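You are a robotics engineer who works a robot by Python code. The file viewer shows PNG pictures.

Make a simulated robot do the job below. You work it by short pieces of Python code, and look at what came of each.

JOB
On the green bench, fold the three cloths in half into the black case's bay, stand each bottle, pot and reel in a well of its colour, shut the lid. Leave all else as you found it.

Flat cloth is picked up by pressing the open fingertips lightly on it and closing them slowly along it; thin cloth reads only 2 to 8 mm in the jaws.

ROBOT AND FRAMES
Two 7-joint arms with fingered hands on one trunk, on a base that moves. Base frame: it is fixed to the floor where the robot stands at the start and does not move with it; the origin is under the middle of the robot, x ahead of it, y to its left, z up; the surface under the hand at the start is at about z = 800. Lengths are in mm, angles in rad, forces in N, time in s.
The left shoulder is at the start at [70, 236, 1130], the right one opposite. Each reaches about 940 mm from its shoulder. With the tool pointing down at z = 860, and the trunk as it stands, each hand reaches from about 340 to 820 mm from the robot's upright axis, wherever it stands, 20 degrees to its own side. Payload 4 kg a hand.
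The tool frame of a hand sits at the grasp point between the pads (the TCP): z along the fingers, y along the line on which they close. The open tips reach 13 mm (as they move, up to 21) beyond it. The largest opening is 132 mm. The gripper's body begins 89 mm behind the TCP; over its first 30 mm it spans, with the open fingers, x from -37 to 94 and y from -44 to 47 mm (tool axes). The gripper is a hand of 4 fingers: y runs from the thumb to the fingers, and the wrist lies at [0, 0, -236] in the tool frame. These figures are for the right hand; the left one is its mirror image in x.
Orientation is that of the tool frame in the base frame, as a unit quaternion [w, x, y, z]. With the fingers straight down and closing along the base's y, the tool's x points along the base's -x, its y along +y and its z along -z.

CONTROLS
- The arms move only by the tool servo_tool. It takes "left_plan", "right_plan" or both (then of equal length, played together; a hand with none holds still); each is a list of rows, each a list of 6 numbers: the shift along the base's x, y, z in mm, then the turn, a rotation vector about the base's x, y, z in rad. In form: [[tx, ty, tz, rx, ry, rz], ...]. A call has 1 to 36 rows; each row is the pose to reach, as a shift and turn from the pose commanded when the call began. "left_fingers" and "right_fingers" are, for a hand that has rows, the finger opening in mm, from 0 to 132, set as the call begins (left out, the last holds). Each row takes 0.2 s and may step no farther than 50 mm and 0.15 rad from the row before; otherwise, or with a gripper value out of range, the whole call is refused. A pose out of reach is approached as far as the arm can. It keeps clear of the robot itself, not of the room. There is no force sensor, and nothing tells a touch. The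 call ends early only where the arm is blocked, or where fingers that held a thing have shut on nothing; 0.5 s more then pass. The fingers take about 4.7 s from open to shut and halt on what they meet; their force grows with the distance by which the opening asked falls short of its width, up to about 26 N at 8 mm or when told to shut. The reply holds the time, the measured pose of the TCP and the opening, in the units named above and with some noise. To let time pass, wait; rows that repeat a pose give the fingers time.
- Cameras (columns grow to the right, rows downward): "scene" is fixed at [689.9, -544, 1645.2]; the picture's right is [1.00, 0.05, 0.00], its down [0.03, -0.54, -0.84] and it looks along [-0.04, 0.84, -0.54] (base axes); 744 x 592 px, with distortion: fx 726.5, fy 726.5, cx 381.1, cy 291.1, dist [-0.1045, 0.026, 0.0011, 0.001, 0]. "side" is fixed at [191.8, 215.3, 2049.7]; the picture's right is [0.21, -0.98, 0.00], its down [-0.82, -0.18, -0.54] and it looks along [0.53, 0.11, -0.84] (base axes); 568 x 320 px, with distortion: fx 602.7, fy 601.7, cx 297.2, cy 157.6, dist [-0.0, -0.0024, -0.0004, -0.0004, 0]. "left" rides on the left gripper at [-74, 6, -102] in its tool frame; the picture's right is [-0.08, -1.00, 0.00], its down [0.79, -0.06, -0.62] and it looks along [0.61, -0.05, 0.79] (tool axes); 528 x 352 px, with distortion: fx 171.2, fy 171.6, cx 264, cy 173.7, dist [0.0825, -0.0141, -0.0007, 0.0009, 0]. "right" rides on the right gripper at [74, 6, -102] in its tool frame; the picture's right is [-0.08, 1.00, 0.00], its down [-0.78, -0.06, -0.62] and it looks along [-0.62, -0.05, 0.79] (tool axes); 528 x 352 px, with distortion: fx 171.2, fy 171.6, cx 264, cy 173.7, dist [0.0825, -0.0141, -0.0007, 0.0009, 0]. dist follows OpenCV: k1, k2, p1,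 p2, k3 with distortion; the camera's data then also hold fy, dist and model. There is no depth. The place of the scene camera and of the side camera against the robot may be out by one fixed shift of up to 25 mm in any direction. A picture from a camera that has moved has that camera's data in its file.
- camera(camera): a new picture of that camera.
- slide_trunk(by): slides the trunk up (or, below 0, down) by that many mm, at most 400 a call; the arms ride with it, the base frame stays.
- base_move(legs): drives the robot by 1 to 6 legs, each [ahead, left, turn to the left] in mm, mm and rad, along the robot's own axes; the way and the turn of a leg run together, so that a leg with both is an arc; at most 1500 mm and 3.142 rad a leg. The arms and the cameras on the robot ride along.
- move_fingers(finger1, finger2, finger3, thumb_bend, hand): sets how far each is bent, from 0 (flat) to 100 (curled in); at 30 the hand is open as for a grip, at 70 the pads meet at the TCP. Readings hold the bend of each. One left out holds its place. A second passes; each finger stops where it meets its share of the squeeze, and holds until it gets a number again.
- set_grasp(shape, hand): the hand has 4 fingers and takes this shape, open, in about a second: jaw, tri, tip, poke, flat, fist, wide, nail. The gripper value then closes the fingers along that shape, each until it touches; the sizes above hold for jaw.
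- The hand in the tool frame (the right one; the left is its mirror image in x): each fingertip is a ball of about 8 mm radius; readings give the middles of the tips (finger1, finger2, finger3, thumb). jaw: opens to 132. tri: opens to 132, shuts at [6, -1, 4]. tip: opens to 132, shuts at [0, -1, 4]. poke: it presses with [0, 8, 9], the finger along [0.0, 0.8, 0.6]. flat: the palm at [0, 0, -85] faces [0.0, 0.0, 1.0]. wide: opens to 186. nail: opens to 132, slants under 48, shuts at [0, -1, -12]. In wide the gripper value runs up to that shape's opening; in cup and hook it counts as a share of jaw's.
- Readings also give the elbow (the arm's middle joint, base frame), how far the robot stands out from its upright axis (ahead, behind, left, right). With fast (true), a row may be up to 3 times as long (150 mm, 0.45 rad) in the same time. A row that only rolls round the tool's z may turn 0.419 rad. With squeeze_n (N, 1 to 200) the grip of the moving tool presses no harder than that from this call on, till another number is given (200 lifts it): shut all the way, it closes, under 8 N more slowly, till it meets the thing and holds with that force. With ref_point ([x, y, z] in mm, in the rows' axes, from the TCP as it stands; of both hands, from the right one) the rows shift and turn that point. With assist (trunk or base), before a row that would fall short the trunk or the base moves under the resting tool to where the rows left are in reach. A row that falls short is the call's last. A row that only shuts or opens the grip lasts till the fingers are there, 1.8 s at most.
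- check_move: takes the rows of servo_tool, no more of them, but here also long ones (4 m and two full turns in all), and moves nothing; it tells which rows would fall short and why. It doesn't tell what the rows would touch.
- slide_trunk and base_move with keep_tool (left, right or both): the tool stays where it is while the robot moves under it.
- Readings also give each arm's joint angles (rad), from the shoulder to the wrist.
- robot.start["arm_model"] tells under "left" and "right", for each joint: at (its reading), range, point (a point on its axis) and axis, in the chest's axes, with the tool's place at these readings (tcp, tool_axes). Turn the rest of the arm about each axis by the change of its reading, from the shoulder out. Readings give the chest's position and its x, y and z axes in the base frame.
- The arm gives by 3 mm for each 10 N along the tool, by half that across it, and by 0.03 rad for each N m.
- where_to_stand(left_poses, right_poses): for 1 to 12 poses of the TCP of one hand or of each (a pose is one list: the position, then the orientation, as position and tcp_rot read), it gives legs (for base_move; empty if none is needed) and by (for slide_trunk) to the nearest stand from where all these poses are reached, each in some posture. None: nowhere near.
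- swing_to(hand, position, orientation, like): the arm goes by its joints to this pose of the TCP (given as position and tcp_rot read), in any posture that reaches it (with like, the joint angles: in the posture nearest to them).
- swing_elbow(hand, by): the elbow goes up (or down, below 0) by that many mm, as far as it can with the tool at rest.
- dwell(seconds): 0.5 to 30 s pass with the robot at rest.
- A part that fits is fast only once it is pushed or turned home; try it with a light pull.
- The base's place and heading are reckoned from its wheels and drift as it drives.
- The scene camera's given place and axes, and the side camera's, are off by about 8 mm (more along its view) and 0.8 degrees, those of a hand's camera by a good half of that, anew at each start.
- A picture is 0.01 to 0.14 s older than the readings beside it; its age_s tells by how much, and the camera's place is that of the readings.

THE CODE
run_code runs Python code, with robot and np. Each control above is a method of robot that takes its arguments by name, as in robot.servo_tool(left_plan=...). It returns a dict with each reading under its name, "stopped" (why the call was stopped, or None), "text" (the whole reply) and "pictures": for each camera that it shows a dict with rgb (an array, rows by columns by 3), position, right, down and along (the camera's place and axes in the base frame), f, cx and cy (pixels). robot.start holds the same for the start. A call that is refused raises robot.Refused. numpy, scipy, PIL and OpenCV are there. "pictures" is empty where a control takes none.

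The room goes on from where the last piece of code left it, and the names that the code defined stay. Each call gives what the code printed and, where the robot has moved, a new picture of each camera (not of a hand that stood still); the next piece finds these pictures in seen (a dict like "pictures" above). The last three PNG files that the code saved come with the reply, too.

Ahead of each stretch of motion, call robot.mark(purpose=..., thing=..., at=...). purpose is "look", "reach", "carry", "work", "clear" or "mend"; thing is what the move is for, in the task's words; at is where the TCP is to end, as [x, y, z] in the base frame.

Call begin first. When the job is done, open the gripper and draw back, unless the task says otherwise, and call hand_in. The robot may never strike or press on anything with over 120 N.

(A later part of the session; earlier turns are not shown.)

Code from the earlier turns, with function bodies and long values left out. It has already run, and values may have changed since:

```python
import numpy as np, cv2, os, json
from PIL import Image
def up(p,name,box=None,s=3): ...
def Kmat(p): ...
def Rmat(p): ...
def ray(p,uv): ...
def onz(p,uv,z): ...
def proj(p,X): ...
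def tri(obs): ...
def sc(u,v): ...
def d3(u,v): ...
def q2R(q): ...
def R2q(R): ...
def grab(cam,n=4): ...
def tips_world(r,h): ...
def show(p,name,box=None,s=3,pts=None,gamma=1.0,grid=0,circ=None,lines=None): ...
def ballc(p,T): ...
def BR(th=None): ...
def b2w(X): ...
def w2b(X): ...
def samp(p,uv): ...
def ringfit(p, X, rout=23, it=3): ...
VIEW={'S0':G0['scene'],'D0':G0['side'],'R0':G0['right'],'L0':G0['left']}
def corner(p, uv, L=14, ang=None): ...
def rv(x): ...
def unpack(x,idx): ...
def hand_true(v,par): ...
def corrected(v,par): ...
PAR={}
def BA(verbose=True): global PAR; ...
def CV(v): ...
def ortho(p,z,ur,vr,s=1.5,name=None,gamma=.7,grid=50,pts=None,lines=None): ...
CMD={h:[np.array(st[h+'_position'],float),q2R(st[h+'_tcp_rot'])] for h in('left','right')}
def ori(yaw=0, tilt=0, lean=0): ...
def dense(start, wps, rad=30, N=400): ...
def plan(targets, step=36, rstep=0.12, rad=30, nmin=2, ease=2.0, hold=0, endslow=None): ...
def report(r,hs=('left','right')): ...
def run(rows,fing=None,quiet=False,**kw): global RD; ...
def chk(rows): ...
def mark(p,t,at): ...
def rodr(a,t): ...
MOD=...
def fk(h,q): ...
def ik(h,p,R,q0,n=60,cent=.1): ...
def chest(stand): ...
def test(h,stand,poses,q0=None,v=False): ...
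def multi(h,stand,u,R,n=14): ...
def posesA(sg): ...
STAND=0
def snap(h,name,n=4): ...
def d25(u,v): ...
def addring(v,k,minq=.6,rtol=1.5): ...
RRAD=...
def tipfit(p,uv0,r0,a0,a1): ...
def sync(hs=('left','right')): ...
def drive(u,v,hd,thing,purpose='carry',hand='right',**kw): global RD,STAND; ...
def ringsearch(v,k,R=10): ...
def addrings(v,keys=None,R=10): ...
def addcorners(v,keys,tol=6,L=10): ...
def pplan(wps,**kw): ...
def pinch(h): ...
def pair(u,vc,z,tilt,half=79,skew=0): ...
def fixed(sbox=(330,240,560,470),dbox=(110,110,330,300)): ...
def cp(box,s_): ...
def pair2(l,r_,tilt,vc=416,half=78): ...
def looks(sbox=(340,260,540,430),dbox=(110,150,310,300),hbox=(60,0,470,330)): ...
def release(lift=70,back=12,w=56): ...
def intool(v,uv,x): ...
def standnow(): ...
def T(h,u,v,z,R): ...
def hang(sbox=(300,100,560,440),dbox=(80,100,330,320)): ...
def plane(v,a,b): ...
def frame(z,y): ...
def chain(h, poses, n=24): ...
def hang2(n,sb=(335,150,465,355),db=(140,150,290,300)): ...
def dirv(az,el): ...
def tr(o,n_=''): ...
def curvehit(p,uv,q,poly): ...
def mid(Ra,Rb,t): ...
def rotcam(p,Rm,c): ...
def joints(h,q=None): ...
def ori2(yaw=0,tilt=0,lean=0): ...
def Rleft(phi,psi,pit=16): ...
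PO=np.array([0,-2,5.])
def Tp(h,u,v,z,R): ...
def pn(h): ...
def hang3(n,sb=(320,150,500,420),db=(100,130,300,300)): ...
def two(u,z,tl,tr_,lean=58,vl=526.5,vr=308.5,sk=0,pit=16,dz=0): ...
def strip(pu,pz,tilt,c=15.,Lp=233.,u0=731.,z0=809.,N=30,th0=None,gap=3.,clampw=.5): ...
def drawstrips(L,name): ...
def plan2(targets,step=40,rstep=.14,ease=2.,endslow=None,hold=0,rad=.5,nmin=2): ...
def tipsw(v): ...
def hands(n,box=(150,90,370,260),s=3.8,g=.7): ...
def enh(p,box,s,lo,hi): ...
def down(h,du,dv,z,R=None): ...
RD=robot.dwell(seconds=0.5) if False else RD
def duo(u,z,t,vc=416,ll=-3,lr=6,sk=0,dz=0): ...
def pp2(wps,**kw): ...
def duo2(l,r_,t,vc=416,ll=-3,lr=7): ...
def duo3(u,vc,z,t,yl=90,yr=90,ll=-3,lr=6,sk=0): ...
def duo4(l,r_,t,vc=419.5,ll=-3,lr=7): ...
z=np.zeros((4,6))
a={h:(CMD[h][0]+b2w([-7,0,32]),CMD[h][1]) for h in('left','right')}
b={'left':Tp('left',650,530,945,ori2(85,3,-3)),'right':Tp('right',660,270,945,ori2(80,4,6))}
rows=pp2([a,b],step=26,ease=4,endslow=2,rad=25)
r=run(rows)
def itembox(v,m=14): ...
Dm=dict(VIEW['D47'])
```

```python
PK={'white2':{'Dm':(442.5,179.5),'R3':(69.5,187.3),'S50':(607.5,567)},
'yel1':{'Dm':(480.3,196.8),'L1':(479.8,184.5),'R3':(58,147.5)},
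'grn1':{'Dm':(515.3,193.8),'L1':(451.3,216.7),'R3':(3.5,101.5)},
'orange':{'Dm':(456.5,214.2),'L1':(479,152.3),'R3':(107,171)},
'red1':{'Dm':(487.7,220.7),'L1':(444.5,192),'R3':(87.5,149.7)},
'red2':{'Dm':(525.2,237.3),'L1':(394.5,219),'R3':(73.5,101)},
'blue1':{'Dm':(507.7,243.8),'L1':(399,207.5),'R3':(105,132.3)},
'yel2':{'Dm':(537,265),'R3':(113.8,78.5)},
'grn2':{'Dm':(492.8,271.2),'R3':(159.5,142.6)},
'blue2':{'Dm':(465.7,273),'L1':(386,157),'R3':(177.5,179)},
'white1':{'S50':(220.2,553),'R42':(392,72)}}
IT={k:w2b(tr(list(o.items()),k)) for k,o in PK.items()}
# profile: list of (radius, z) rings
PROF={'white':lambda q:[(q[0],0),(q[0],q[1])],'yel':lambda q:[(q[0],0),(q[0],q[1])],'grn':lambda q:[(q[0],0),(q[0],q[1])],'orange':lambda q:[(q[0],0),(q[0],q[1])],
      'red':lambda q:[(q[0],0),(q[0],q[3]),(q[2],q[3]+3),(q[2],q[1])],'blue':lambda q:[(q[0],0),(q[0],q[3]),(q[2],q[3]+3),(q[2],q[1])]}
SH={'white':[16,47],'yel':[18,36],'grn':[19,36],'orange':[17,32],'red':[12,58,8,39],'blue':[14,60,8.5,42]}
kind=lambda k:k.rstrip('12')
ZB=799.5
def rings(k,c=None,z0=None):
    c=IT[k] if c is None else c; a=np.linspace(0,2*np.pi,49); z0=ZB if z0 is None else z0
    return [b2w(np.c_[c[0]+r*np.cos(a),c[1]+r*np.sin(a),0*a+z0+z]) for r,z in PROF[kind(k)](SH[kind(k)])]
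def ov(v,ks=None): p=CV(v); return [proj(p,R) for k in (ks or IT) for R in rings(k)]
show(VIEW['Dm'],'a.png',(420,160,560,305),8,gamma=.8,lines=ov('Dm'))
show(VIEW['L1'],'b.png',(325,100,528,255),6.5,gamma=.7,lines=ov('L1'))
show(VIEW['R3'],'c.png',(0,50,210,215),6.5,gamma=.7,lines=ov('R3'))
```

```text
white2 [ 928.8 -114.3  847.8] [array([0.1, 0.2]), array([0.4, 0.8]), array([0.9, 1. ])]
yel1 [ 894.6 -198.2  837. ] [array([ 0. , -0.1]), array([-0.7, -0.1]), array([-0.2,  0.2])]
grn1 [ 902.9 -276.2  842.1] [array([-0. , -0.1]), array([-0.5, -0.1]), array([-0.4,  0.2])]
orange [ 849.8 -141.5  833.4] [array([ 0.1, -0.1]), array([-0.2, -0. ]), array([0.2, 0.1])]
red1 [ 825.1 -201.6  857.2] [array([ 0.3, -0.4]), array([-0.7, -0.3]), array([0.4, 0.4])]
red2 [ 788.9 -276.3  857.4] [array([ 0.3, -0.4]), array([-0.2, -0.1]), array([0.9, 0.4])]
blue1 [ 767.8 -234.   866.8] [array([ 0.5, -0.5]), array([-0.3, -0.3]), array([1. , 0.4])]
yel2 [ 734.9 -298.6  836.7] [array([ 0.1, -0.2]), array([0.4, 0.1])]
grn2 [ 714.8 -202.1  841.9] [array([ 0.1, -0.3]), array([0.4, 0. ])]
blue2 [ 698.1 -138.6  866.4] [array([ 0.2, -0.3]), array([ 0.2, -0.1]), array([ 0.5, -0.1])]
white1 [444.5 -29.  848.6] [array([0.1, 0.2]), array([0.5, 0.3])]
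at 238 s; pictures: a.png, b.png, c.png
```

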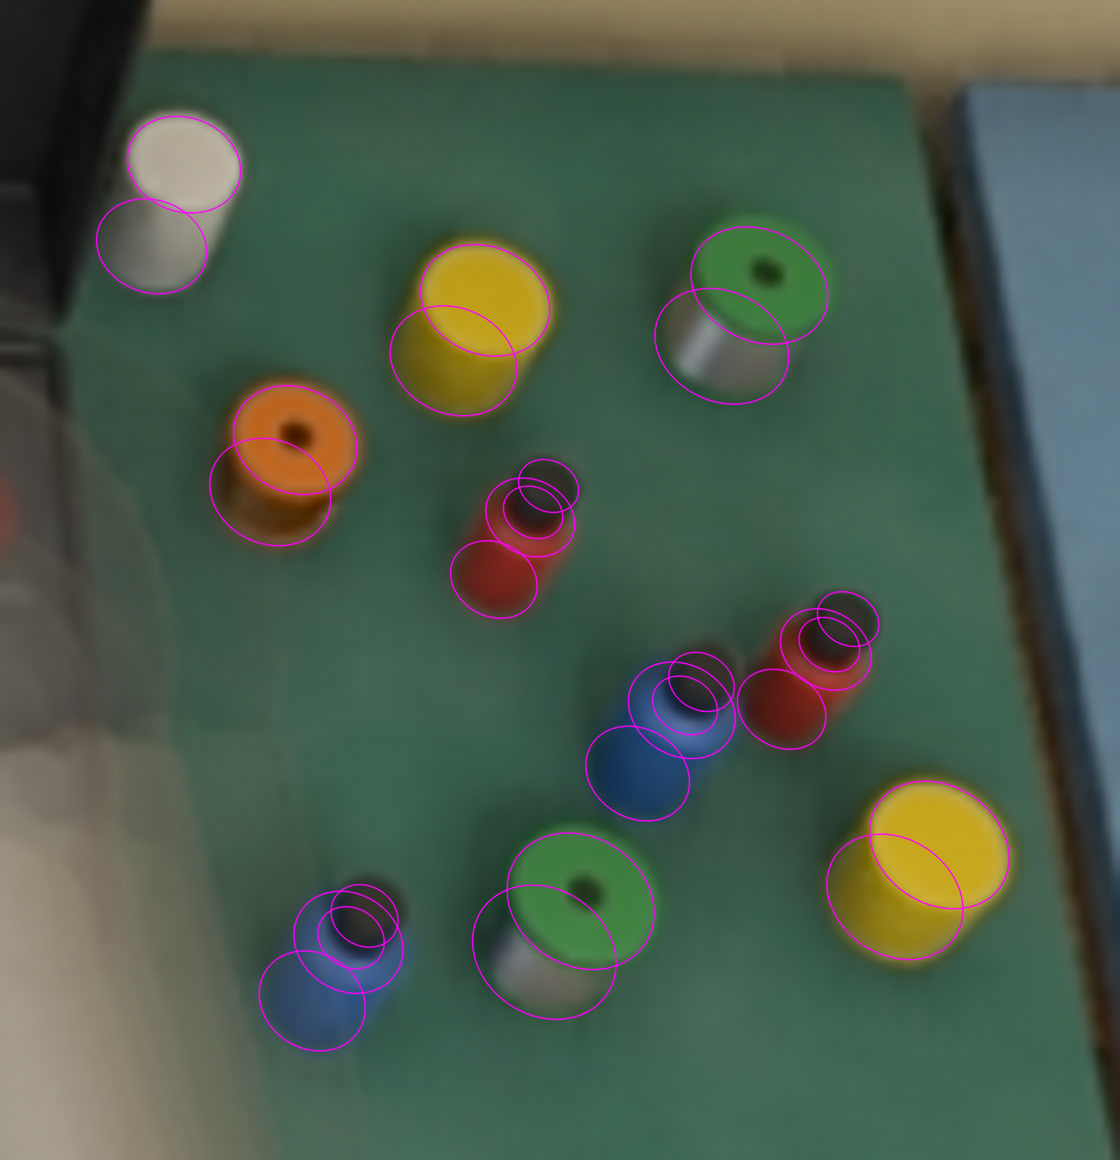

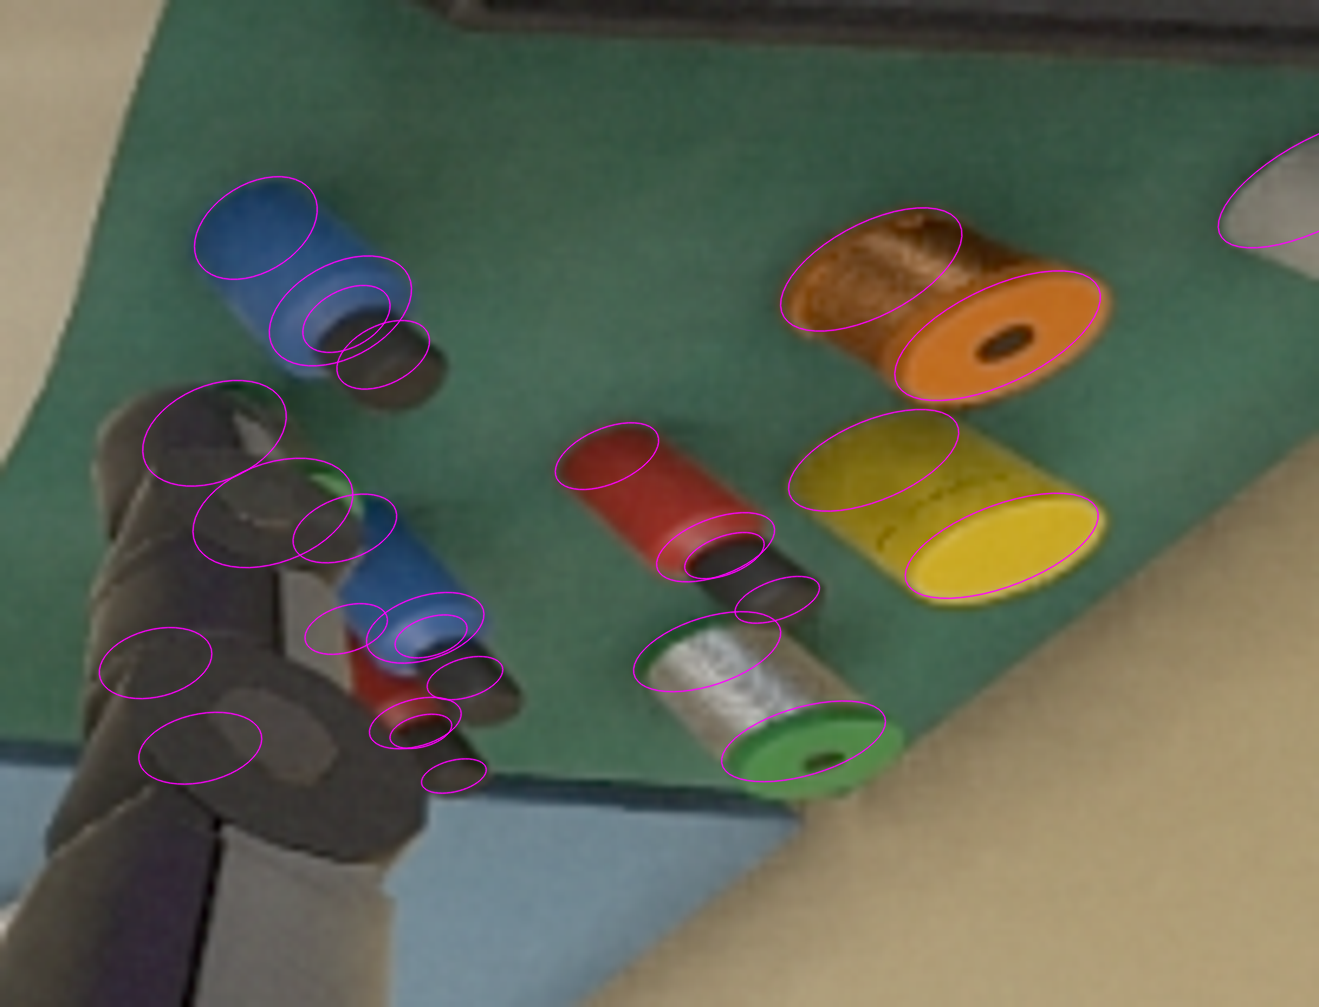

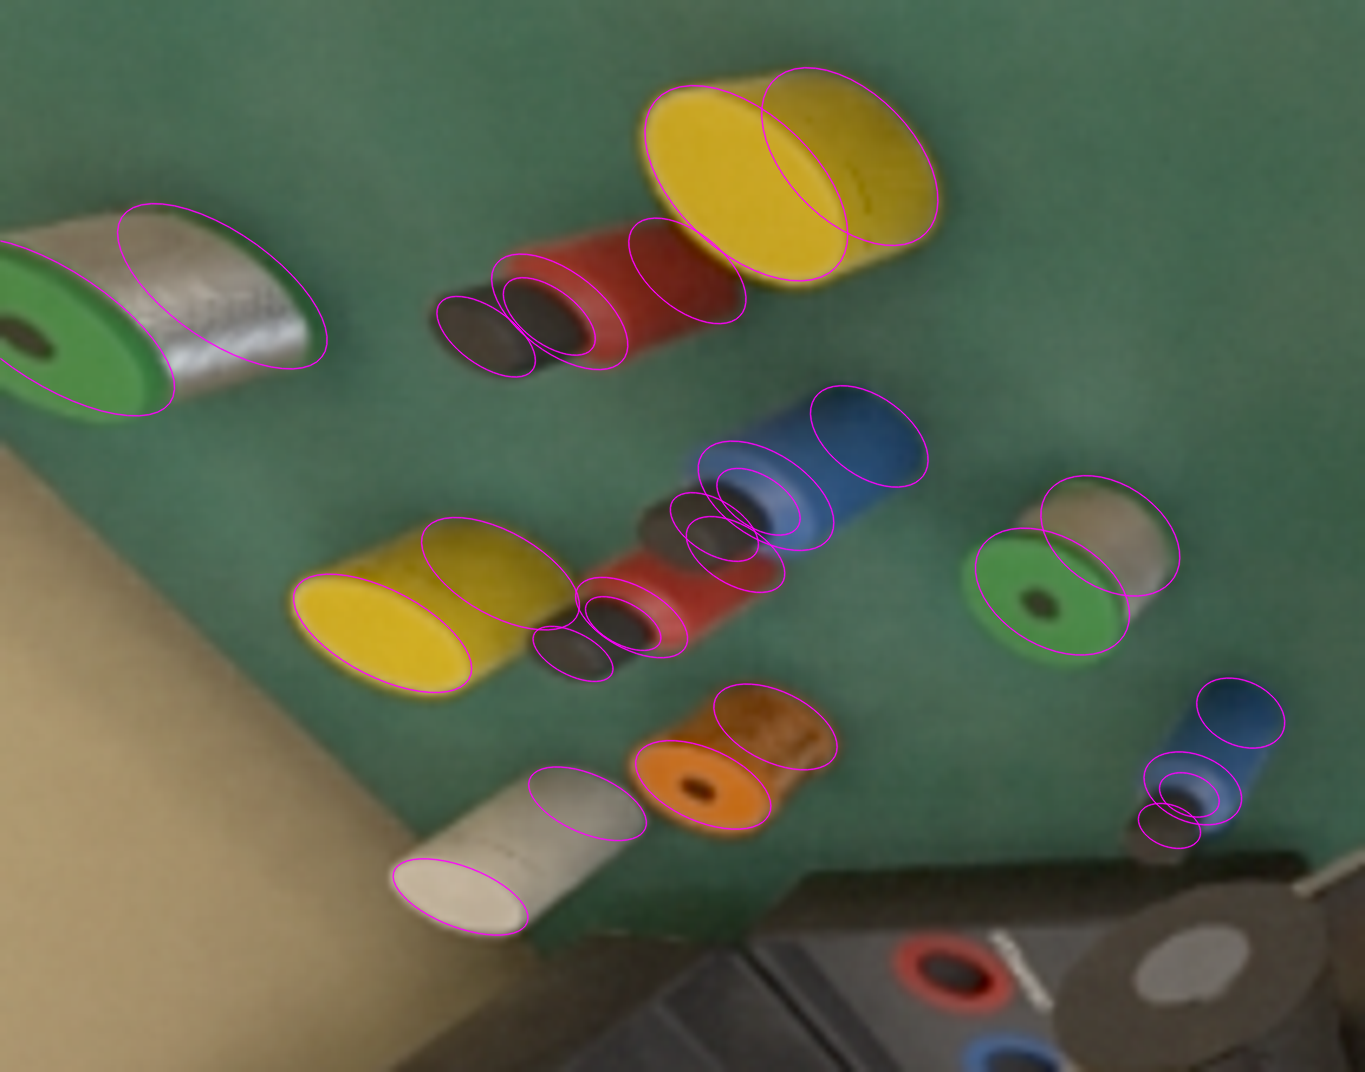

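```python
import inspect
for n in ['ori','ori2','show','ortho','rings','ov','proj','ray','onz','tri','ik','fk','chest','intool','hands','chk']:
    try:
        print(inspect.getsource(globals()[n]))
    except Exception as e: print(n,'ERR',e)
np.set_printoptions(precision=2,suppress=True,linewidth=160)
for k in PAR:
    if not k.startswith('X_'): print(k,np.round(PAR[k],4))
print(RD['text'])
```

```text
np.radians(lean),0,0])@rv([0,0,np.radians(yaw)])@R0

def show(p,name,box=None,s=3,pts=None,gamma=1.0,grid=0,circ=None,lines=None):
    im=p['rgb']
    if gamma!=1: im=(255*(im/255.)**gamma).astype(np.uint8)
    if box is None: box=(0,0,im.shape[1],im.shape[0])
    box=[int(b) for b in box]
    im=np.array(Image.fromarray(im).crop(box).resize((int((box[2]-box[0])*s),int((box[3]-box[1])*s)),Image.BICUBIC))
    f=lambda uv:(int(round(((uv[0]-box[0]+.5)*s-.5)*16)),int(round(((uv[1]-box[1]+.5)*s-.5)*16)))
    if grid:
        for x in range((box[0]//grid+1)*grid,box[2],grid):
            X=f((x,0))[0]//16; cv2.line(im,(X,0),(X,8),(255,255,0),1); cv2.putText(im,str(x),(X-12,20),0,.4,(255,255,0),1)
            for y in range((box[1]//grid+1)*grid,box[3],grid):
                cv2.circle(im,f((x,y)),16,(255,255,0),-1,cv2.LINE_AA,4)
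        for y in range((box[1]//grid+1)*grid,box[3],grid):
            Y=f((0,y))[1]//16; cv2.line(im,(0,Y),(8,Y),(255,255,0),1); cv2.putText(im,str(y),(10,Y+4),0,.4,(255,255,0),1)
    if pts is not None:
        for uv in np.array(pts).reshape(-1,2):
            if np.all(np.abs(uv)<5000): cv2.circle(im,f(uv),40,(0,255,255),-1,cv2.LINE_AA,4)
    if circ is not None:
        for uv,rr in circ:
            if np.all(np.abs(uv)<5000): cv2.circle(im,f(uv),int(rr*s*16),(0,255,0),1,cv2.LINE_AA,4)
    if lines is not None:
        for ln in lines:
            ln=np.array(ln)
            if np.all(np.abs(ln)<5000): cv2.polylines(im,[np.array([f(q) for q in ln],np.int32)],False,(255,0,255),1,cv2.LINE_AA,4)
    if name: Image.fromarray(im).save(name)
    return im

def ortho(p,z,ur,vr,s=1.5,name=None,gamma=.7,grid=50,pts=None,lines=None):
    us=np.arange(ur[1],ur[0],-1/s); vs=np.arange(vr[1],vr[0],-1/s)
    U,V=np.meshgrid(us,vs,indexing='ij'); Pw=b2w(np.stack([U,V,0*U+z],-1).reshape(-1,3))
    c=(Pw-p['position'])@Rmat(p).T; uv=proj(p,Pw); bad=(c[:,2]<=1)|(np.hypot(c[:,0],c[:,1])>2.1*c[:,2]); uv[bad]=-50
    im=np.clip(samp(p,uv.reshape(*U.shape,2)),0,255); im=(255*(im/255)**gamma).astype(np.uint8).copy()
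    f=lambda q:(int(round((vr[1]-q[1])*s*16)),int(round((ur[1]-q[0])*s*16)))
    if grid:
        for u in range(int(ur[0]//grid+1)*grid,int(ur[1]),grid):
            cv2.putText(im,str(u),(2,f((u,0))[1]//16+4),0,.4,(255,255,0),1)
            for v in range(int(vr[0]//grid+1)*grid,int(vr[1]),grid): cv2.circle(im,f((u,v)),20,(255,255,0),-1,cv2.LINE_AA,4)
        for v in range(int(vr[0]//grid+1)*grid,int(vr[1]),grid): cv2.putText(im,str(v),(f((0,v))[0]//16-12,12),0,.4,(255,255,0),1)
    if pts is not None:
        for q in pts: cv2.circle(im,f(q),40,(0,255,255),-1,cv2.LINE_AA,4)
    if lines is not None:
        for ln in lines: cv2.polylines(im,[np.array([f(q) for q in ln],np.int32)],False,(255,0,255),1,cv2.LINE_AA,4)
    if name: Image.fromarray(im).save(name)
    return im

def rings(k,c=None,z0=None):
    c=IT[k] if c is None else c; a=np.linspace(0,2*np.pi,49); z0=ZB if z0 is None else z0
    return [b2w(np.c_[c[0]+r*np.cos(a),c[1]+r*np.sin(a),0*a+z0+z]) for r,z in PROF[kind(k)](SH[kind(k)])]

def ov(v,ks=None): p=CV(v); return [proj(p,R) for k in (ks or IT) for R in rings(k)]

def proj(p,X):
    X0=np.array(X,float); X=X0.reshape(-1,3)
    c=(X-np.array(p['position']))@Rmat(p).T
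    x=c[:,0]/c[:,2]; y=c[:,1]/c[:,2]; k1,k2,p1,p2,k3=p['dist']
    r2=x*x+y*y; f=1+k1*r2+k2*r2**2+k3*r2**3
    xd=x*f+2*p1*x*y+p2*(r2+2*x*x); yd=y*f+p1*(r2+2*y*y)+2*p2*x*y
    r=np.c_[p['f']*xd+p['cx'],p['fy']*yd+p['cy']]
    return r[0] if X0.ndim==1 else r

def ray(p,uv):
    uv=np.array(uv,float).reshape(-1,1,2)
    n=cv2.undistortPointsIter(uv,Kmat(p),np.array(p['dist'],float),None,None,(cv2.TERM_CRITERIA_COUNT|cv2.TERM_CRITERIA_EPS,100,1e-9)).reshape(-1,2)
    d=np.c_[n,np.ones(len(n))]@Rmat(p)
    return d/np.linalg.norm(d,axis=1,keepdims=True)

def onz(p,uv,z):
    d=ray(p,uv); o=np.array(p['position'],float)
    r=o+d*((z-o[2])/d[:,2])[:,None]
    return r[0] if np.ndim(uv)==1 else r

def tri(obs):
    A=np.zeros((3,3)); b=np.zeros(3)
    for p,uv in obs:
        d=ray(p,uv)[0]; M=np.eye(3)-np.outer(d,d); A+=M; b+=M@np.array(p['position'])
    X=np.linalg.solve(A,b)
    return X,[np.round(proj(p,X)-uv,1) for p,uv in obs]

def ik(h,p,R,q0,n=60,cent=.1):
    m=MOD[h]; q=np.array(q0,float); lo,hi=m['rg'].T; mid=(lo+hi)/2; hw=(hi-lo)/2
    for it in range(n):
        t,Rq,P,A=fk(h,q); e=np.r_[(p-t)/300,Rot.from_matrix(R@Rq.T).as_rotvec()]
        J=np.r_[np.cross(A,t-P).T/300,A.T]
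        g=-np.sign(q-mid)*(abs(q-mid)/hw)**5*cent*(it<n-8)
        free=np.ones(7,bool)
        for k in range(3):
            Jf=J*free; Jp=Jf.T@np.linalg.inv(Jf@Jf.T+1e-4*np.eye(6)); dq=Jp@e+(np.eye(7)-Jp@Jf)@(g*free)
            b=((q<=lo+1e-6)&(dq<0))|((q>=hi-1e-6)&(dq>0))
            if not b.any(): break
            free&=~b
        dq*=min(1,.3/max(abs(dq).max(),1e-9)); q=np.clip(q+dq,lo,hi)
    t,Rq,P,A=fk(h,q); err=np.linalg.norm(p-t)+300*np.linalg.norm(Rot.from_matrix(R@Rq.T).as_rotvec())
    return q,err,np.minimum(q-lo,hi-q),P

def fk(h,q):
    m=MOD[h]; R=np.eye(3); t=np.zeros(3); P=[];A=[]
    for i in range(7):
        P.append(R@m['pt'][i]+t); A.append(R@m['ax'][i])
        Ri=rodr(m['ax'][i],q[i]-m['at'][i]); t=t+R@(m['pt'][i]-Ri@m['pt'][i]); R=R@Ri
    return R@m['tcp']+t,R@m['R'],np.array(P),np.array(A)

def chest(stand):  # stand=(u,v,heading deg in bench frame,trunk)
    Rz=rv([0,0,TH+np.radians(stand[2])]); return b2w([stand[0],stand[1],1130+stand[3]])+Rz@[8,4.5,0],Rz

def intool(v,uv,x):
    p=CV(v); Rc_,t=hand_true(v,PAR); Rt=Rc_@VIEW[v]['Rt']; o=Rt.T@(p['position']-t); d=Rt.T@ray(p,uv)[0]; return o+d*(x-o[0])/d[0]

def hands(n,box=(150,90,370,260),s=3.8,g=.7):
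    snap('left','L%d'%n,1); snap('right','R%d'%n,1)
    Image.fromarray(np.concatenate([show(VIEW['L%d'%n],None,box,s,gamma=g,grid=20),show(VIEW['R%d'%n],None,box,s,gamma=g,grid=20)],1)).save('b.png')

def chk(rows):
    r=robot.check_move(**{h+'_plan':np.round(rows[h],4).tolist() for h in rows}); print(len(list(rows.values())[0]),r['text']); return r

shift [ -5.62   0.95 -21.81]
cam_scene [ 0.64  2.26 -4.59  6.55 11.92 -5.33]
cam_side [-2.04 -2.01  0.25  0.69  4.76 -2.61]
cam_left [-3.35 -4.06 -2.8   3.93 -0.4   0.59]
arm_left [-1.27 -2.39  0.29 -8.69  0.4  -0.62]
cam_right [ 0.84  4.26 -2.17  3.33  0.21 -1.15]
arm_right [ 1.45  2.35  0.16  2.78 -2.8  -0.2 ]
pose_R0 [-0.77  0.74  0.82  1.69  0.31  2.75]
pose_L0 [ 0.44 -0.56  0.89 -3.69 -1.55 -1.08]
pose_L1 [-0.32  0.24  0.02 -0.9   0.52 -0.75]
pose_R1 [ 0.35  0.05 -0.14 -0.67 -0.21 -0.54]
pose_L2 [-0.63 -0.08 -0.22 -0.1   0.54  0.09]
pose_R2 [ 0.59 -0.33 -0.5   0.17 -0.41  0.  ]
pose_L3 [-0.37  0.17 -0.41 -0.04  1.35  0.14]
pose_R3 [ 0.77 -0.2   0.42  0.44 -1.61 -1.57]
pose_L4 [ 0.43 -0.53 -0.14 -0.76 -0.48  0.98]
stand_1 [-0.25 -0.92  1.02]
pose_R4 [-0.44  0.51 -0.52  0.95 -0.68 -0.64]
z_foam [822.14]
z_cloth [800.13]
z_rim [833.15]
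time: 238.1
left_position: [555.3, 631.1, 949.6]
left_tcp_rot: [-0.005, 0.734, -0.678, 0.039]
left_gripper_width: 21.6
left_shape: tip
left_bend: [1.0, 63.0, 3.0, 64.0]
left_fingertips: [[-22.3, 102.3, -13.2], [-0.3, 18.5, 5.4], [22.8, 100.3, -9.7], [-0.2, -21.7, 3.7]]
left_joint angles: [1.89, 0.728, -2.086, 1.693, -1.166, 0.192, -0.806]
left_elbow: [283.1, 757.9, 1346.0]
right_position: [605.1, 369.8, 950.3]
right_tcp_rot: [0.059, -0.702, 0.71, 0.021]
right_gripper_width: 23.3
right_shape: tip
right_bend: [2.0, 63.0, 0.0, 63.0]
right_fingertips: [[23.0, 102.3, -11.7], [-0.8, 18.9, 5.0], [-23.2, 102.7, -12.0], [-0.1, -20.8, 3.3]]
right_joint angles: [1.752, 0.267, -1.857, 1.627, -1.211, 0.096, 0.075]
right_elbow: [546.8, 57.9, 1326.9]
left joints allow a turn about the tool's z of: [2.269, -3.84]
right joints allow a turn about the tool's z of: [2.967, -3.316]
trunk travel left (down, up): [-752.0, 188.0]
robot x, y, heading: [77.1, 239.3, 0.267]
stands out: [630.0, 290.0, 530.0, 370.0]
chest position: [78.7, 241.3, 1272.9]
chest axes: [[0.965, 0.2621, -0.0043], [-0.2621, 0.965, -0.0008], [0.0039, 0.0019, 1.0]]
at 238 s; pictures: none, as the robot has not moved
```

```python
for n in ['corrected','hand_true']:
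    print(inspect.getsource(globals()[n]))
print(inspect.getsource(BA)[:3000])
SH.update({'white':[16,48.5],'yel':[18,37],'grn':[19,42.5],'orange':[17,34],'red':[12,57.8,8,39],'blue':[14,67,9,48]})
p=grab('scene',8); p['stand']=STAND; VIEW['S60']=p
p=grab('side',8); p['stand']=STAND; VIEW['D60']=p
show(VIEW['S60'],'a.png',None,1.6,gamma=.8)
show(VIEW['D60'],'b.png',None,2.2,gamma=.8)
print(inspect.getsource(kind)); print(PROF, ZB)
```

```text
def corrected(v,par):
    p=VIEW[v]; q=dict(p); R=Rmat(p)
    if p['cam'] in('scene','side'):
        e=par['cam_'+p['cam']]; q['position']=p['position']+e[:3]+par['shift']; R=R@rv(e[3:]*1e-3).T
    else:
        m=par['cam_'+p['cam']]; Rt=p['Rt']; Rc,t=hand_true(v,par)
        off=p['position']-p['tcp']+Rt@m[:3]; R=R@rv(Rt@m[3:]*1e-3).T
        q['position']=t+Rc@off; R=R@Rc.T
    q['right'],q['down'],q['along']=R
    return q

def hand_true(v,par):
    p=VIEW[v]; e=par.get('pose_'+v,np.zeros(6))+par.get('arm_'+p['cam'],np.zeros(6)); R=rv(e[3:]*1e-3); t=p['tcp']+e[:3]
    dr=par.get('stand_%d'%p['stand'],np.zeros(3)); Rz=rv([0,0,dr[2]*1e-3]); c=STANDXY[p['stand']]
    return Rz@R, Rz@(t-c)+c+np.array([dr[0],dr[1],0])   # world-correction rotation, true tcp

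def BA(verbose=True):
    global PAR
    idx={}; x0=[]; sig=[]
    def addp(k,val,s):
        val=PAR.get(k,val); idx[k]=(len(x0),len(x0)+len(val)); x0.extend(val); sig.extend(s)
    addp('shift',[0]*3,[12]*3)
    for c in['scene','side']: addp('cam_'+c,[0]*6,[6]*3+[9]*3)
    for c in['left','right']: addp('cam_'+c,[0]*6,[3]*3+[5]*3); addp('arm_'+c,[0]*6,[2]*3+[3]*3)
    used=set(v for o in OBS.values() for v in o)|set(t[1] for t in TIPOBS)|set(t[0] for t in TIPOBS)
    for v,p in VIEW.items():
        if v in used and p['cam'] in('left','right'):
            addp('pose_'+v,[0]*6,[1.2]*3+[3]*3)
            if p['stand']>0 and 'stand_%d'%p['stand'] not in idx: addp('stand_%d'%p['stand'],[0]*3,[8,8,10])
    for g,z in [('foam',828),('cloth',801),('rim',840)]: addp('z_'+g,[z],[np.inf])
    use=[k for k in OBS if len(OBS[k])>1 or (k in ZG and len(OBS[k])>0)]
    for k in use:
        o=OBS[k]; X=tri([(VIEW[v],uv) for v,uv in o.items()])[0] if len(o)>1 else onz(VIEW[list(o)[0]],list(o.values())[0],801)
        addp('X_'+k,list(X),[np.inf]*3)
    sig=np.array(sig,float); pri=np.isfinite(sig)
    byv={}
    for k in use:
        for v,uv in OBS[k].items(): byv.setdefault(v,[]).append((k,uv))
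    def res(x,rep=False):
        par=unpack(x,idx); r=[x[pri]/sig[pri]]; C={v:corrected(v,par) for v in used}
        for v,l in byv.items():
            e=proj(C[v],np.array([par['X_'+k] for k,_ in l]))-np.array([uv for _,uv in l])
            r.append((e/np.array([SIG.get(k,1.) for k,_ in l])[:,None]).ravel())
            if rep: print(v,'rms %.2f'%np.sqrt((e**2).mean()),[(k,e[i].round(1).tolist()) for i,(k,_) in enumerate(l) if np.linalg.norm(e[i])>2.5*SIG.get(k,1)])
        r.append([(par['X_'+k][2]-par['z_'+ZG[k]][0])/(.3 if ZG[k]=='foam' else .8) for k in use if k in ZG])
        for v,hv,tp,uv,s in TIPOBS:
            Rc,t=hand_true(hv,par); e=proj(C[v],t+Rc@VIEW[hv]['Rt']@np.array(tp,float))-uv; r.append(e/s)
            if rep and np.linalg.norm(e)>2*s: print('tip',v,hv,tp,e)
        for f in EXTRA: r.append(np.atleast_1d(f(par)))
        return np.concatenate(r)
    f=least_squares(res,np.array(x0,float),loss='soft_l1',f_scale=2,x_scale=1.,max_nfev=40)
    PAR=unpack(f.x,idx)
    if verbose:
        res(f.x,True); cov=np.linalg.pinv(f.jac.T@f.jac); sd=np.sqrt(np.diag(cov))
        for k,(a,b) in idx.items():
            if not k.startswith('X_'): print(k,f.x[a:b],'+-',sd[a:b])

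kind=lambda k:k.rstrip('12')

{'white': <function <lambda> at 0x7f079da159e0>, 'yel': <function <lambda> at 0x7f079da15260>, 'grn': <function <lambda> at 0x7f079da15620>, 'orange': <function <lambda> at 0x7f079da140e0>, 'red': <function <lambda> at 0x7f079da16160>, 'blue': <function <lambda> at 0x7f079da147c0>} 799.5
at 238 s; pictures: a.png, b.png
```

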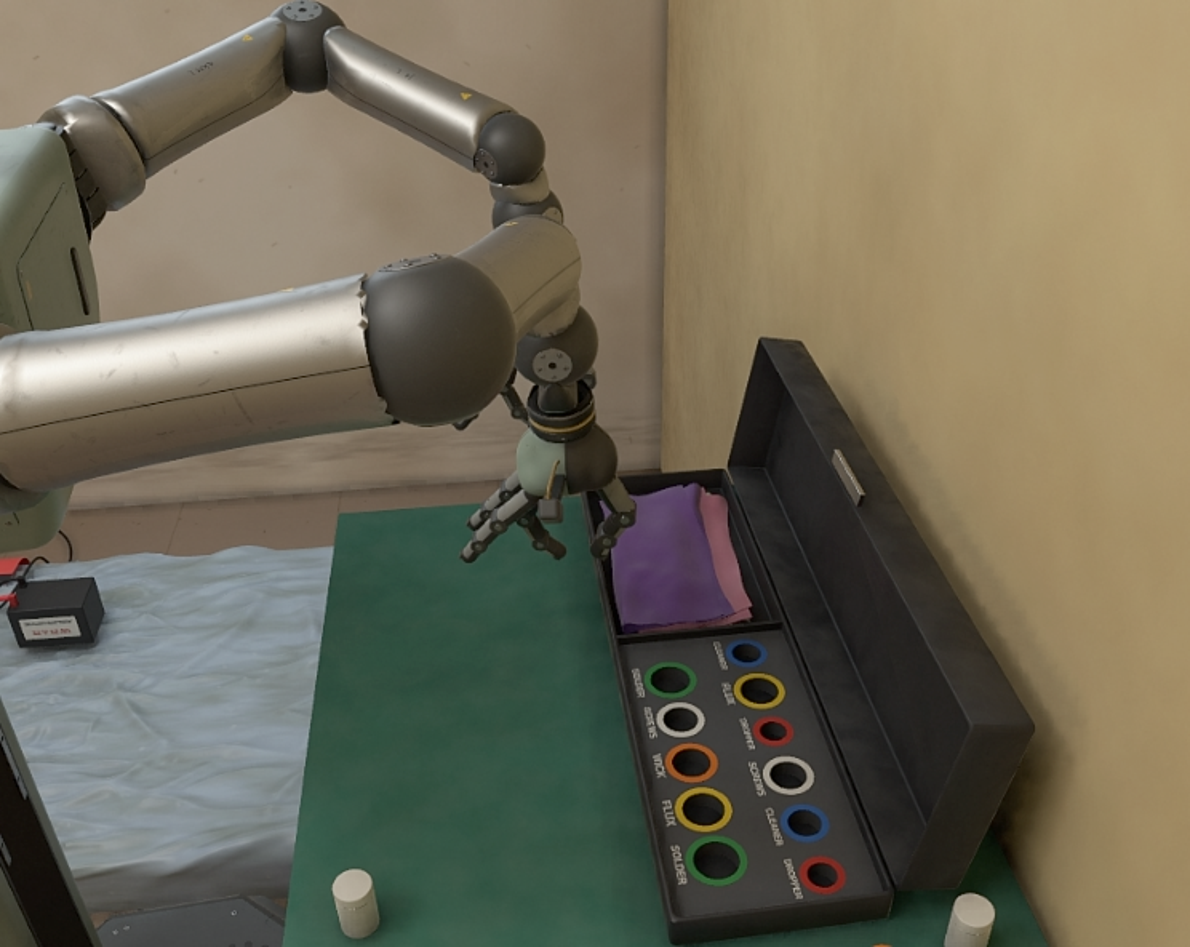

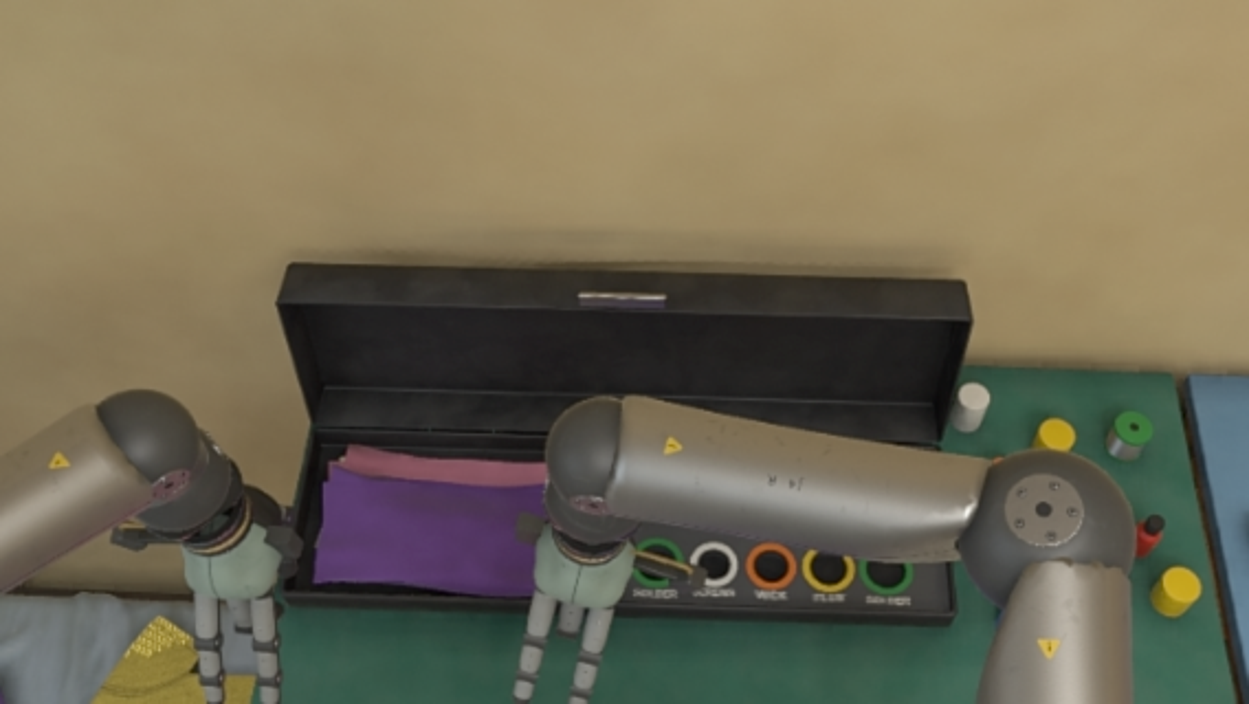

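```python
WELL={'blueA':(-3.3,.1),'yelB':(-2.4,0),'redA':(-1.6,-.1),'whB':(-.8,-.2),'blueB':(-.1,-.2),'redB':(.6,-.2),'grA':(-2.8,-.9),'whA':(-2,-1.2),'or':(-1.3,-1.2),'yelA':(-.5,-1.2),'grB':(.2,-1.2)}
WELL={k:w2b(PAR['X_'+k])+[d[0],d[1],0] for k,d in WELL.items()}
for k in WELL: print(k,WELL[k])
RB=np.array([b2w([1,0,0]),b2w([0,1,0]),b2w([0,0,1])]).T   # bench -> world
def seg(a,b,r,n=5): return [(*(np.array(a)*(1-t)+np.array(b)*t),r) for t in np.linspace(0,1,n)]
def handmodel(w,creep=0.):
    f=w/56.
    tip=(0,w/2+8,5); dip=(0,24+25*f,-12-2*f); pip=(0,39+15*f,-44-4*f); mcp=(0,35,-88)
    S=seg(tip,dip,8.5)+seg(dip,pip,9.5)+seg(pip,mcp,10)
    tt=(0,-w/2-9.5,4); ip=(0,-20-23*f,-15); tm=(0,-42-15*f,-48); tb=(0,-35,-90)
    S+=seg(tt,ip,8.5)+seg(ip,tm,10)+seg(tm,tb,11)
    for x in(-23,23):
        t=np.array([x,102,-12])*(1-creep)+np.array([x,78,4])*creep; d=np.array([x,87,-29])*(1-creep)+np.array([x,76,-19])*creep; p_=np.array([x,65,-54])*(1-creep)+np.array([x,64,-51])*creep
        S+=seg(t,d,8.5)+seg(d,p_,9.5)+seg(p_,(x,35,-88),10)
    S+=[(0,0,-125,47),(0,0,-170,40),(0,0,-205,38),(0,0,-236,42)]
    S+=seg((40,6,-135),(76,6,-108),18,3)+seg((-40,0,-130),(-55,0,-135),20,2)
    return np.array(S)
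def cyl_d(P,c,r,z0,z1):
    dr=np.hypot(P[:,0]-c[0],P[:,1]-c[1])-r; dz=np.maximum(z0-P[:,2],P[:,2]-z1)
    return np.where((dr>0)&(dz>0),np.hypot(dr,dz),np.maximum(dr,dz))
def box_d(P,lo,hi):
    d=np.maximum(np.array(lo)-P,P-np.array(hi)); return np.linalg.norm(np.maximum(d,0),axis=1)+np.minimum(d.max(1),0)
def item_d(P,k,c,z0):
    s=SH[kind(k)]
    if len(s)==2: return cyl_d(P,c,s[0],z0,z0+s[1])
    return np.minimum(cyl_d(P,c,s[0],z0,z0+s[3]),cyl_d(P,c,s[2],z0,z0+s[1]))
def env_d(P,lid=10.5):
    D={}
    uc=P[:,0]+(P[:,1]+80)*(6/650.)   # case frame (right end)
    Q=np.c_[uc,P[:,1],P[:,2]]
    D['foam']=box_d(Q,(694,-80,790),(878,265,822))
    D['rim']=np.min([box_d(Q,(694,-80,790),(699,569,833)),box_d(Q,(873,-80,790),(878,569,833)),box_d(Q,(694,-80,790),(878,-75,833)),box_d(Q,(694,262,790),(878,569,835))],0)
    a=np.radians(lid); L=np.c_[(uc-878)*np.sin(a)+(P[:,2]-833)*np.cos(a),P[:,1],(uc-878)*np.cos(a)-(P[:,2]-833)*np.sin(a)]
    D['lid']=np.min([box_d(L,(0,-80,46),(184,569,51)),box_d(L,(0,-80,0),(184,-75,51)),box_d(L,(0,564,0),(184,569,51)),box_d(L,(179,-80,0),(184,569,51)),box_d(L,(0,-80,0),(5,569,51))],0)
    D['wall']=1000-P[:,0]; D['bench']=P[:,2]-799.5
    return D
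def clear(pos,R,w,state,skip=None,creep=0.):
    # pos: TCP in bench frame; R: world rotation; state: {item:(u,v,z0)}
    S=handmodel(w,creep); P=np.array(pos)+S[:,:3]@(RB.T@R).T; D=env_d(P)
    for k,c in state.items():
        if k!=skip: D[k]=item_d(P,k,c,c[2])
    D={k:float((d-S[:,3]).min()) for k,d in D.items()}
    return D
STATE={k:np.array([c[0],c[1],ZB]) for k,c in IT.items()}
GH={'white':40,'yel':30,'grn':33,'orange':27,'red':32,'blue':40}
def scan(k,state,yaws=range(0,181,15),lean=0):
    out=[]
    for y in yaws:
        R=rv([0,0,np.radians(y-90)])@ori2(90,0,lean); c=state[k]; r=SH[kind(k)][0]; pos=np.array([c[0],c[1],ZB+GH[kind(k)]])-RB.T@R@PO
        o=[]
        for w,cr in((2*r+12,0),(2*r,1)):
            D=clear(pos,R,w,state,k,cr); D.pop('bench'); m=min(D,key=D.get); o.append('%3.0f %-6s'%(D[m],m))
        out.append('%d: %s|%s'%(y,*o))
    print(k); print('   '+'\n   '.join(out))
st_=dict(STATE)
for k in ['white1','blue2','yel2','red2','blue1','red1','grn2','orange','yel1','grn1']:
    if k!='white1': scan(k,st_,range(30,151,15))
    st_.pop(k)
scan('white2',st_,range(60,101,10),25)
```

```text
blueA [823.66 234.81 822.17]
yelB [824.37 178.88 822.14]
redA [825.17 122.86 822.14]
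whB [825.98  66.8  822.12]
blueB [826.75  10.6  822.12]
redB [827.45 -45.32 822.1 ]
grA [739.96 206.11 822.2 ]
whA [740.72 149.88 822.15]
or [741.49  93.84 822.16]
yelA [742.3   37.79 822.12]
grB [743.04 -18.29 822.16]
blue2
   30:  11 grn2  |  9 rim   
   45:  16 grn2  | 19 grn2  
   60:  22 grn2  | 25 grn2  
   75:  30 grn2  | 30 grn2  
   90:  37 grn2  | 36 grn2  
   105:  44 rim   | 42 grn2  
   120:  37 rim   | 36 grn2  
   135:  29 grn2  | 30 grn2  
   150:  20 grn2  | 13 grn2  
yel2
   30:  -4 grn2  |-12 grn2  
   45:  10 grn2  |  4 grn2  
   60:  26 red2  | 25 grn2  
   75:  17 red2  | 18 red2  
   90:   8 red2  | 10 red2  
   105:   0 red2  |  3 red2  
   120:   0 red2  |  4 red2  
   135:   8 red2  | 10 red2  
   150:   7 blue1 | 10 blue1 
red2
   30: -14 blue1 |-10 blue1 
   45:  -7 blue1 | -6 blue1 
   60:  -2 grn2  | -6 grn2  
   75:   6 grn2  |  4 grn2  
   90:  20 blue1 | 20 blue1 
   105:  27 blue1 | 25 blue1 
   120:  30 blue1 | 27 blue1 
   135:  23 blue1 | 22 blue1 
   150:  16 blue1 | 16 blue1 
blue1
   30:   8 grn2  | -1 grn2  
   45:   2 grn2  | -6 grn2  
   60:   1 grn2  |  1 grn2  
   75:   3 grn2  | -6 grn2  
   90:  10 grn2  |  1 grn2  
   105:  14 red1  | 15 grn2  
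   120:  12 red1  | 16 red1  
   135:  15 red1  | 18 red1  
   150:  22 red1  | 24 red1  
red1
   30:  17 rim   | 24 orange
   45:  27 rim   | 28 grn2  
   60:   8 grn2  |  8 grn2  
   75:  -2 grn2  | -0 grn2  
   90:  -1 grn2  | 10 grn2  
   105:  -2 grn2  | -0 grn2  
   120:   7 grn2  |  8 grn2  
   135:  16 orange| 20 orange
   150:  13 orange| 17 orange
grn2
   30:  20 rim   | 33 rim   
   45:  43 rim   | 45 rim   
   60:  70 rim   | 64 rim   
   75:  94 rim   | 86 rim   
   90:  87 orange| 91 orange
   105:  83 orange| 86 orange
   120:  82 orange| 85 orange
   135:  86 orange| 89 orange
   150:  80 rim   | 83 rim   
orange
   30:   7 rim   | -5 rim   
   45:   3 rim   | -3 foam  
   60:   3 rim   | -7 rim   
   75:   8 rim   | 10 rim   
   90:  22 white2| 25 white2
   105:  18 white2| 21 white2
   120:  19 white2| 22 white2
   135:  14 lid   | 16 lid   
   150:   8 lid   | 12 lid   
yel1
   30:  13 rim   | 22 grn1  
   45:  23 rim   | 29 grn1  
   60:  36 grn1  | 36 grn1  
   75:  43 wall  | 45 lid   
   90:  42 wall  | 44 lid   
   105:  43 wall  | 46 wall  
   120:  38 white2| 40 grn1  
   135:  30 white2| 21 grn1  
   150:  17 grn1  |  0 grn1  
grn1
   30:  30 wall  | 30 wall  
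   45:  40 wall  | 40 wall  
   60:  40 wall  | 43 wall  
   75:  35 wall  | 38 wall  
   90:  33 wall  | 36 wall  
   105:  35 wall  | 38 wall  
   120:  40 wall  | 43 wall  
   135:  31 wall  | 31 wall  
   150:  17 wall  | 17 wall  
white2
   60:   5 rim   |  4 rim   
   70:  15 lid   | 10 rim   
   80:  13 wall  |  9 rim   
   90:   8 wall  | 12 wall  
   100:   5 wall  |  8 wall
at 238 s; pictures: none, as the robot has not moved
```

```python
def RY(yaw,lean=0,tilt=0): return rv([0,0,np.radians(yaw-90)])@ori2(90,tilt,lean)
print(RB.T@RY(90)); print(RB.T@RY(90,25))
ORDER=[('blue2','blueB',90),('yel2','yelB',68),('red2','redB',97),('grn2','grB',90),('blue1','blueA',85),('red1','redA',90),('white1','whB',90),('orange','or',92),('yel1','yelA',90),('grn1','grA',90),('white2','whA',78)]
def evalstand(stand,v=False,lean=0):
    c,Rz=chest(stand); q=np.array(RD['right_joint angles']); out=[]
    for k,wl,y in ORDER:
        ln=25 if k=='white2' else lean
        for nm,p,R in((k,np.r_[IT[k][:2],ZB+GH[kind(k)]],RY(y,ln)),(wl,np.r_[WELL[wl][:2],804+GH[kind(k)]],RY(90,ln))):
            q,e,mg,P=ik('right',Rz.T@(b2w(p)-c),Rz.T@R,q,30); s=mg.min() if e<3 else -e/300
            out.append((s,nm,int(mg.argmin()+1),q[3]))
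            if v: print(nm,np.round(q,2).tolist(),'e%.0f'%e,'m %.2f j%d'%(mg.min(),mg.argmin()+1),'elbow',w2b(Rz@P[3]+c).round())
    return out
print(MOD['right']['rg'].tolist())
for stand in [(115,80,25,140),(115,80,25,60),(115,80,25,0),(115,40,20,60),(115,100,30,60),(130,60,20,60),(130,80,25,100),(115,140,35,100),(115,140,35,140),(140,80,25,140)]:
    o=evalstand(stand); print(stand,[('%.2f'%s,n,j) for s,n,j,_ in sorted(o)[:5]],'min elbow %.2f'%min(x[3] for x in o))
```

```text
[[-0. -1.  0.]
 [-1.  0.  0.]
 [ 0.  0. -1.]]
[[-0.   -1.   -0.  ]
 [-0.91  0.    0.42]
 [-0.42  0.   -0.91]]
[[-1.15192, 2.96706], [-0.40143, 2.56563], [-2.56563, 2.56563], [0.03491, 2.51327], [-1.46608, 1.46608], [-2.00713, 2.00713], [-3.00197, 3.00197]]
(115, 80, 25, 140) [('-0.04', 'white1', 4), ('0.09', 'grn1', 3), ('0.16', 'whB', 5), ('0.18', 'yelB', 5), ('0.20', 'blueA', 3)] min elbow 0.36
(115, 80, 25, 60) [('-0.24', 'white1', 4), ('0.05', 'yel2', 5), ('0.05', 'grn2', 5), ('0.06', 'blue1', 5), ('0.07', 'blue2', 5)] min elbow 0.43
(115, 80, 25, 0) [('-0.33', 'white1', 4), ('-0.06', 'yel2', 3), ('0.00', 'blue2', 5), ('0.00', 'blue1', 5), ('0.00', 'red2', 5)] min elbow 0.46
(115, 40, 20, 60) [('-1.45', 'white1', 3), ('-0.41', 'yelA', 3), ('-0.33', 'or', 3), ('-0.24', 'red1', 4), ('-0.16', 'orange', 4)] min elbow 0.03
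(115, 100, 30, 60) [('-0.32', 'white1', 4), ('0.01', 'blue2', 5), ('0.01', 'blue1', 5), ('0.03', 'grn2', 5), ('0.05', 'red2', 5)] min elbow 0.42
(130, 60, 20, 60) [('-0.18', 'white1', 4), ('0.01', 'blueA', 3), ('0.08', 'yel2', 5), ('0.09', 'grn2', 5), ('0.10', 'blue1', 5)] min elbow 0.49
(130, 80, 25, 100) [('-0.19', 'white1', 4), ('0.14', 'blue1', 5), ('0.15', 'grn2', 5), ('0.15', 'blueA', 5), ('0.15', 'whB', 5)] min elbow 0.50
(115, 140, 35, 100) [('-0.27', 'white1', 3), ('0.09', 'grB', 5), ('0.12', 'redB', 5), ('0.12', 'grn1', 3), ('0.13', 'yelB', 5)] min elbow 0.34
(115, 140, 35, 140) [('-0.16', 'white1', 3), ('0.11', 'blueA', 5), ('0.13', 'grn1', 3), ('0.17', 'yelB', 5), ('0.17', 'redA', 5)] min elbow 0.31
(140, 80, 25, 140) [('-0.10', 'white1', 4), ('0.16', 'blueA', 5), ('0.17', 'whB', 5), ('0.19', 'yelB', 5), ('0.19', 'grA', 5)] min elbow 0.52
at 238 s; pictures: none, as the robot has not moved
```

```python
print(list(VIEW.keys()))
for k,p in robot.start['pictures'].items(): print(k,w2b(p['position']),w2b(p['along']))
a=show(robot.start['pictures']['left'],None,None,1.6,gamma=.6); b=show(robot.start['pictures']['right'],None,None,1.6,gamma=.6)
Image.fromarray(np.concatenate([a,b],1)).save('a.png')
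snap('left','L60',2); snap('right','R60',4)
a=show(VIEW['L60'],None,None,1.6,gamma=.6); b=show(VIEW['R60'],None,None,1.6,gamma=.6)
Image.fromarray(np.concatenate([a,b],1)).save('b.png')
show(robot.start['pictures']['scene'],'c.png',None,1.5,gamma=.6)
test('right',standnow(),[((444.5,-29,900),RY(71)),((444.5,-29,840),RY(71))],v=True)
```

```text
['S0', 'D0', 'R0', 'L0', 'L1', 'R1', 'D1', 'L2', 'R2', 'L3', 'R3', 'L4', 'R4', 'L5', 'R5', 'S5', 'D5', 'L6', 'R6', 'S6', 'D6', 'L7', 'R7', 'S7', 'D7', 'L8', 'R8', 'S8', 'D8', 'L9', 'R9', 'S9', 'D9', 'R10', 'S10', 'S11', 'D11', 'L11', 'R11', 'S12', 'D12', 'L12', 'R12', 'S13', 'D13', 'L13', 'R13', 'S14', 'D14', 'L14', 'R14', 'S15', 'D15', 'L15', 'R15', 'S16', 'D16', 'L16', 'R16', 'S17', 'D17', 'L17', 'R17', 'S18', 'D18', 'L18', 'R18', 'S19', 'D19', 'L19', 'R19', 'S20', 'D20', 'L20', 'R20', 'S21', 'D21', 'L21', 'R21', 'S22', 'D22', 'L22', 'R22', 'S23', 'D23', 'L23', 'R23', 'S24', 'D24', 'L24', 'R24', 'S25', 'D25', 'L25', 'R25', 'S26', 'D26', 'L26', 'R26', 'S27', 'D27', 'L27', 'R27', 'S28', 'D28', 'L28', 'R28', 'S29', 'L29', 'R29', 'L30', 'R30', 'S30', 'L31', 'R31', 'S31', 'L32', 'R32', 'S32', 'L33', 'R33', 'S33', 'L34', 'R34', 'S34', 'L35', 'R35', 'S35', 'L36', 'R36', 'S36', 'L37', 'R37', 'S37', 'L38', 'R38', 'S38', 'L39', 'R39', 'S39', 'S40', 'D40', 'L40', 'R40', 'S41', 'D41', 'L41', 'R41', 'S42', 'D42', 'L42', 'R42', 'L43', 'R43', 'L44', 'R44', 'S44', 'L45', 'R45', 'L46', 'R46', 'S47', 'D47', 'L47', 'R47', 'S48', 'D48', 'L48', 'R48', 'S49', 'D49', 'L49', 'R49', 'S50', 'D50', 'L50', 'R50', 'Dm', 'S60', 'D60']
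scene [ 592.92 -648.34 1645.2 ] [ 0.09  0.84 -0.54]
right [ 485.95  -11.38 1183.1 ] [ 0.59 -0.15 -0.79]
left [ 511.99  341.96 1150.5 ] [-0.62  0.06 -0.79]
side [ 224.07  181.47 2049.7 ] [ 0.54  0.03 -0.84]
right (444.5, -29, 900) q [1.42, 1.23, -1.68, 2.51, -1.47, -0.22, 0.13] err 4 margin 0.00 j4 elbow [ 387.84 -301.45 1247.25]
right (444.5, -29, 840) q [1.33, 1.2, -1.82, 2.41, -1.31, -0.41, 0.03] err 0 margin 0.11 j4 elbow [ 392.75 -296.27 1227.97]
at 238 s; pictures: a.png, b.png, c.png
```

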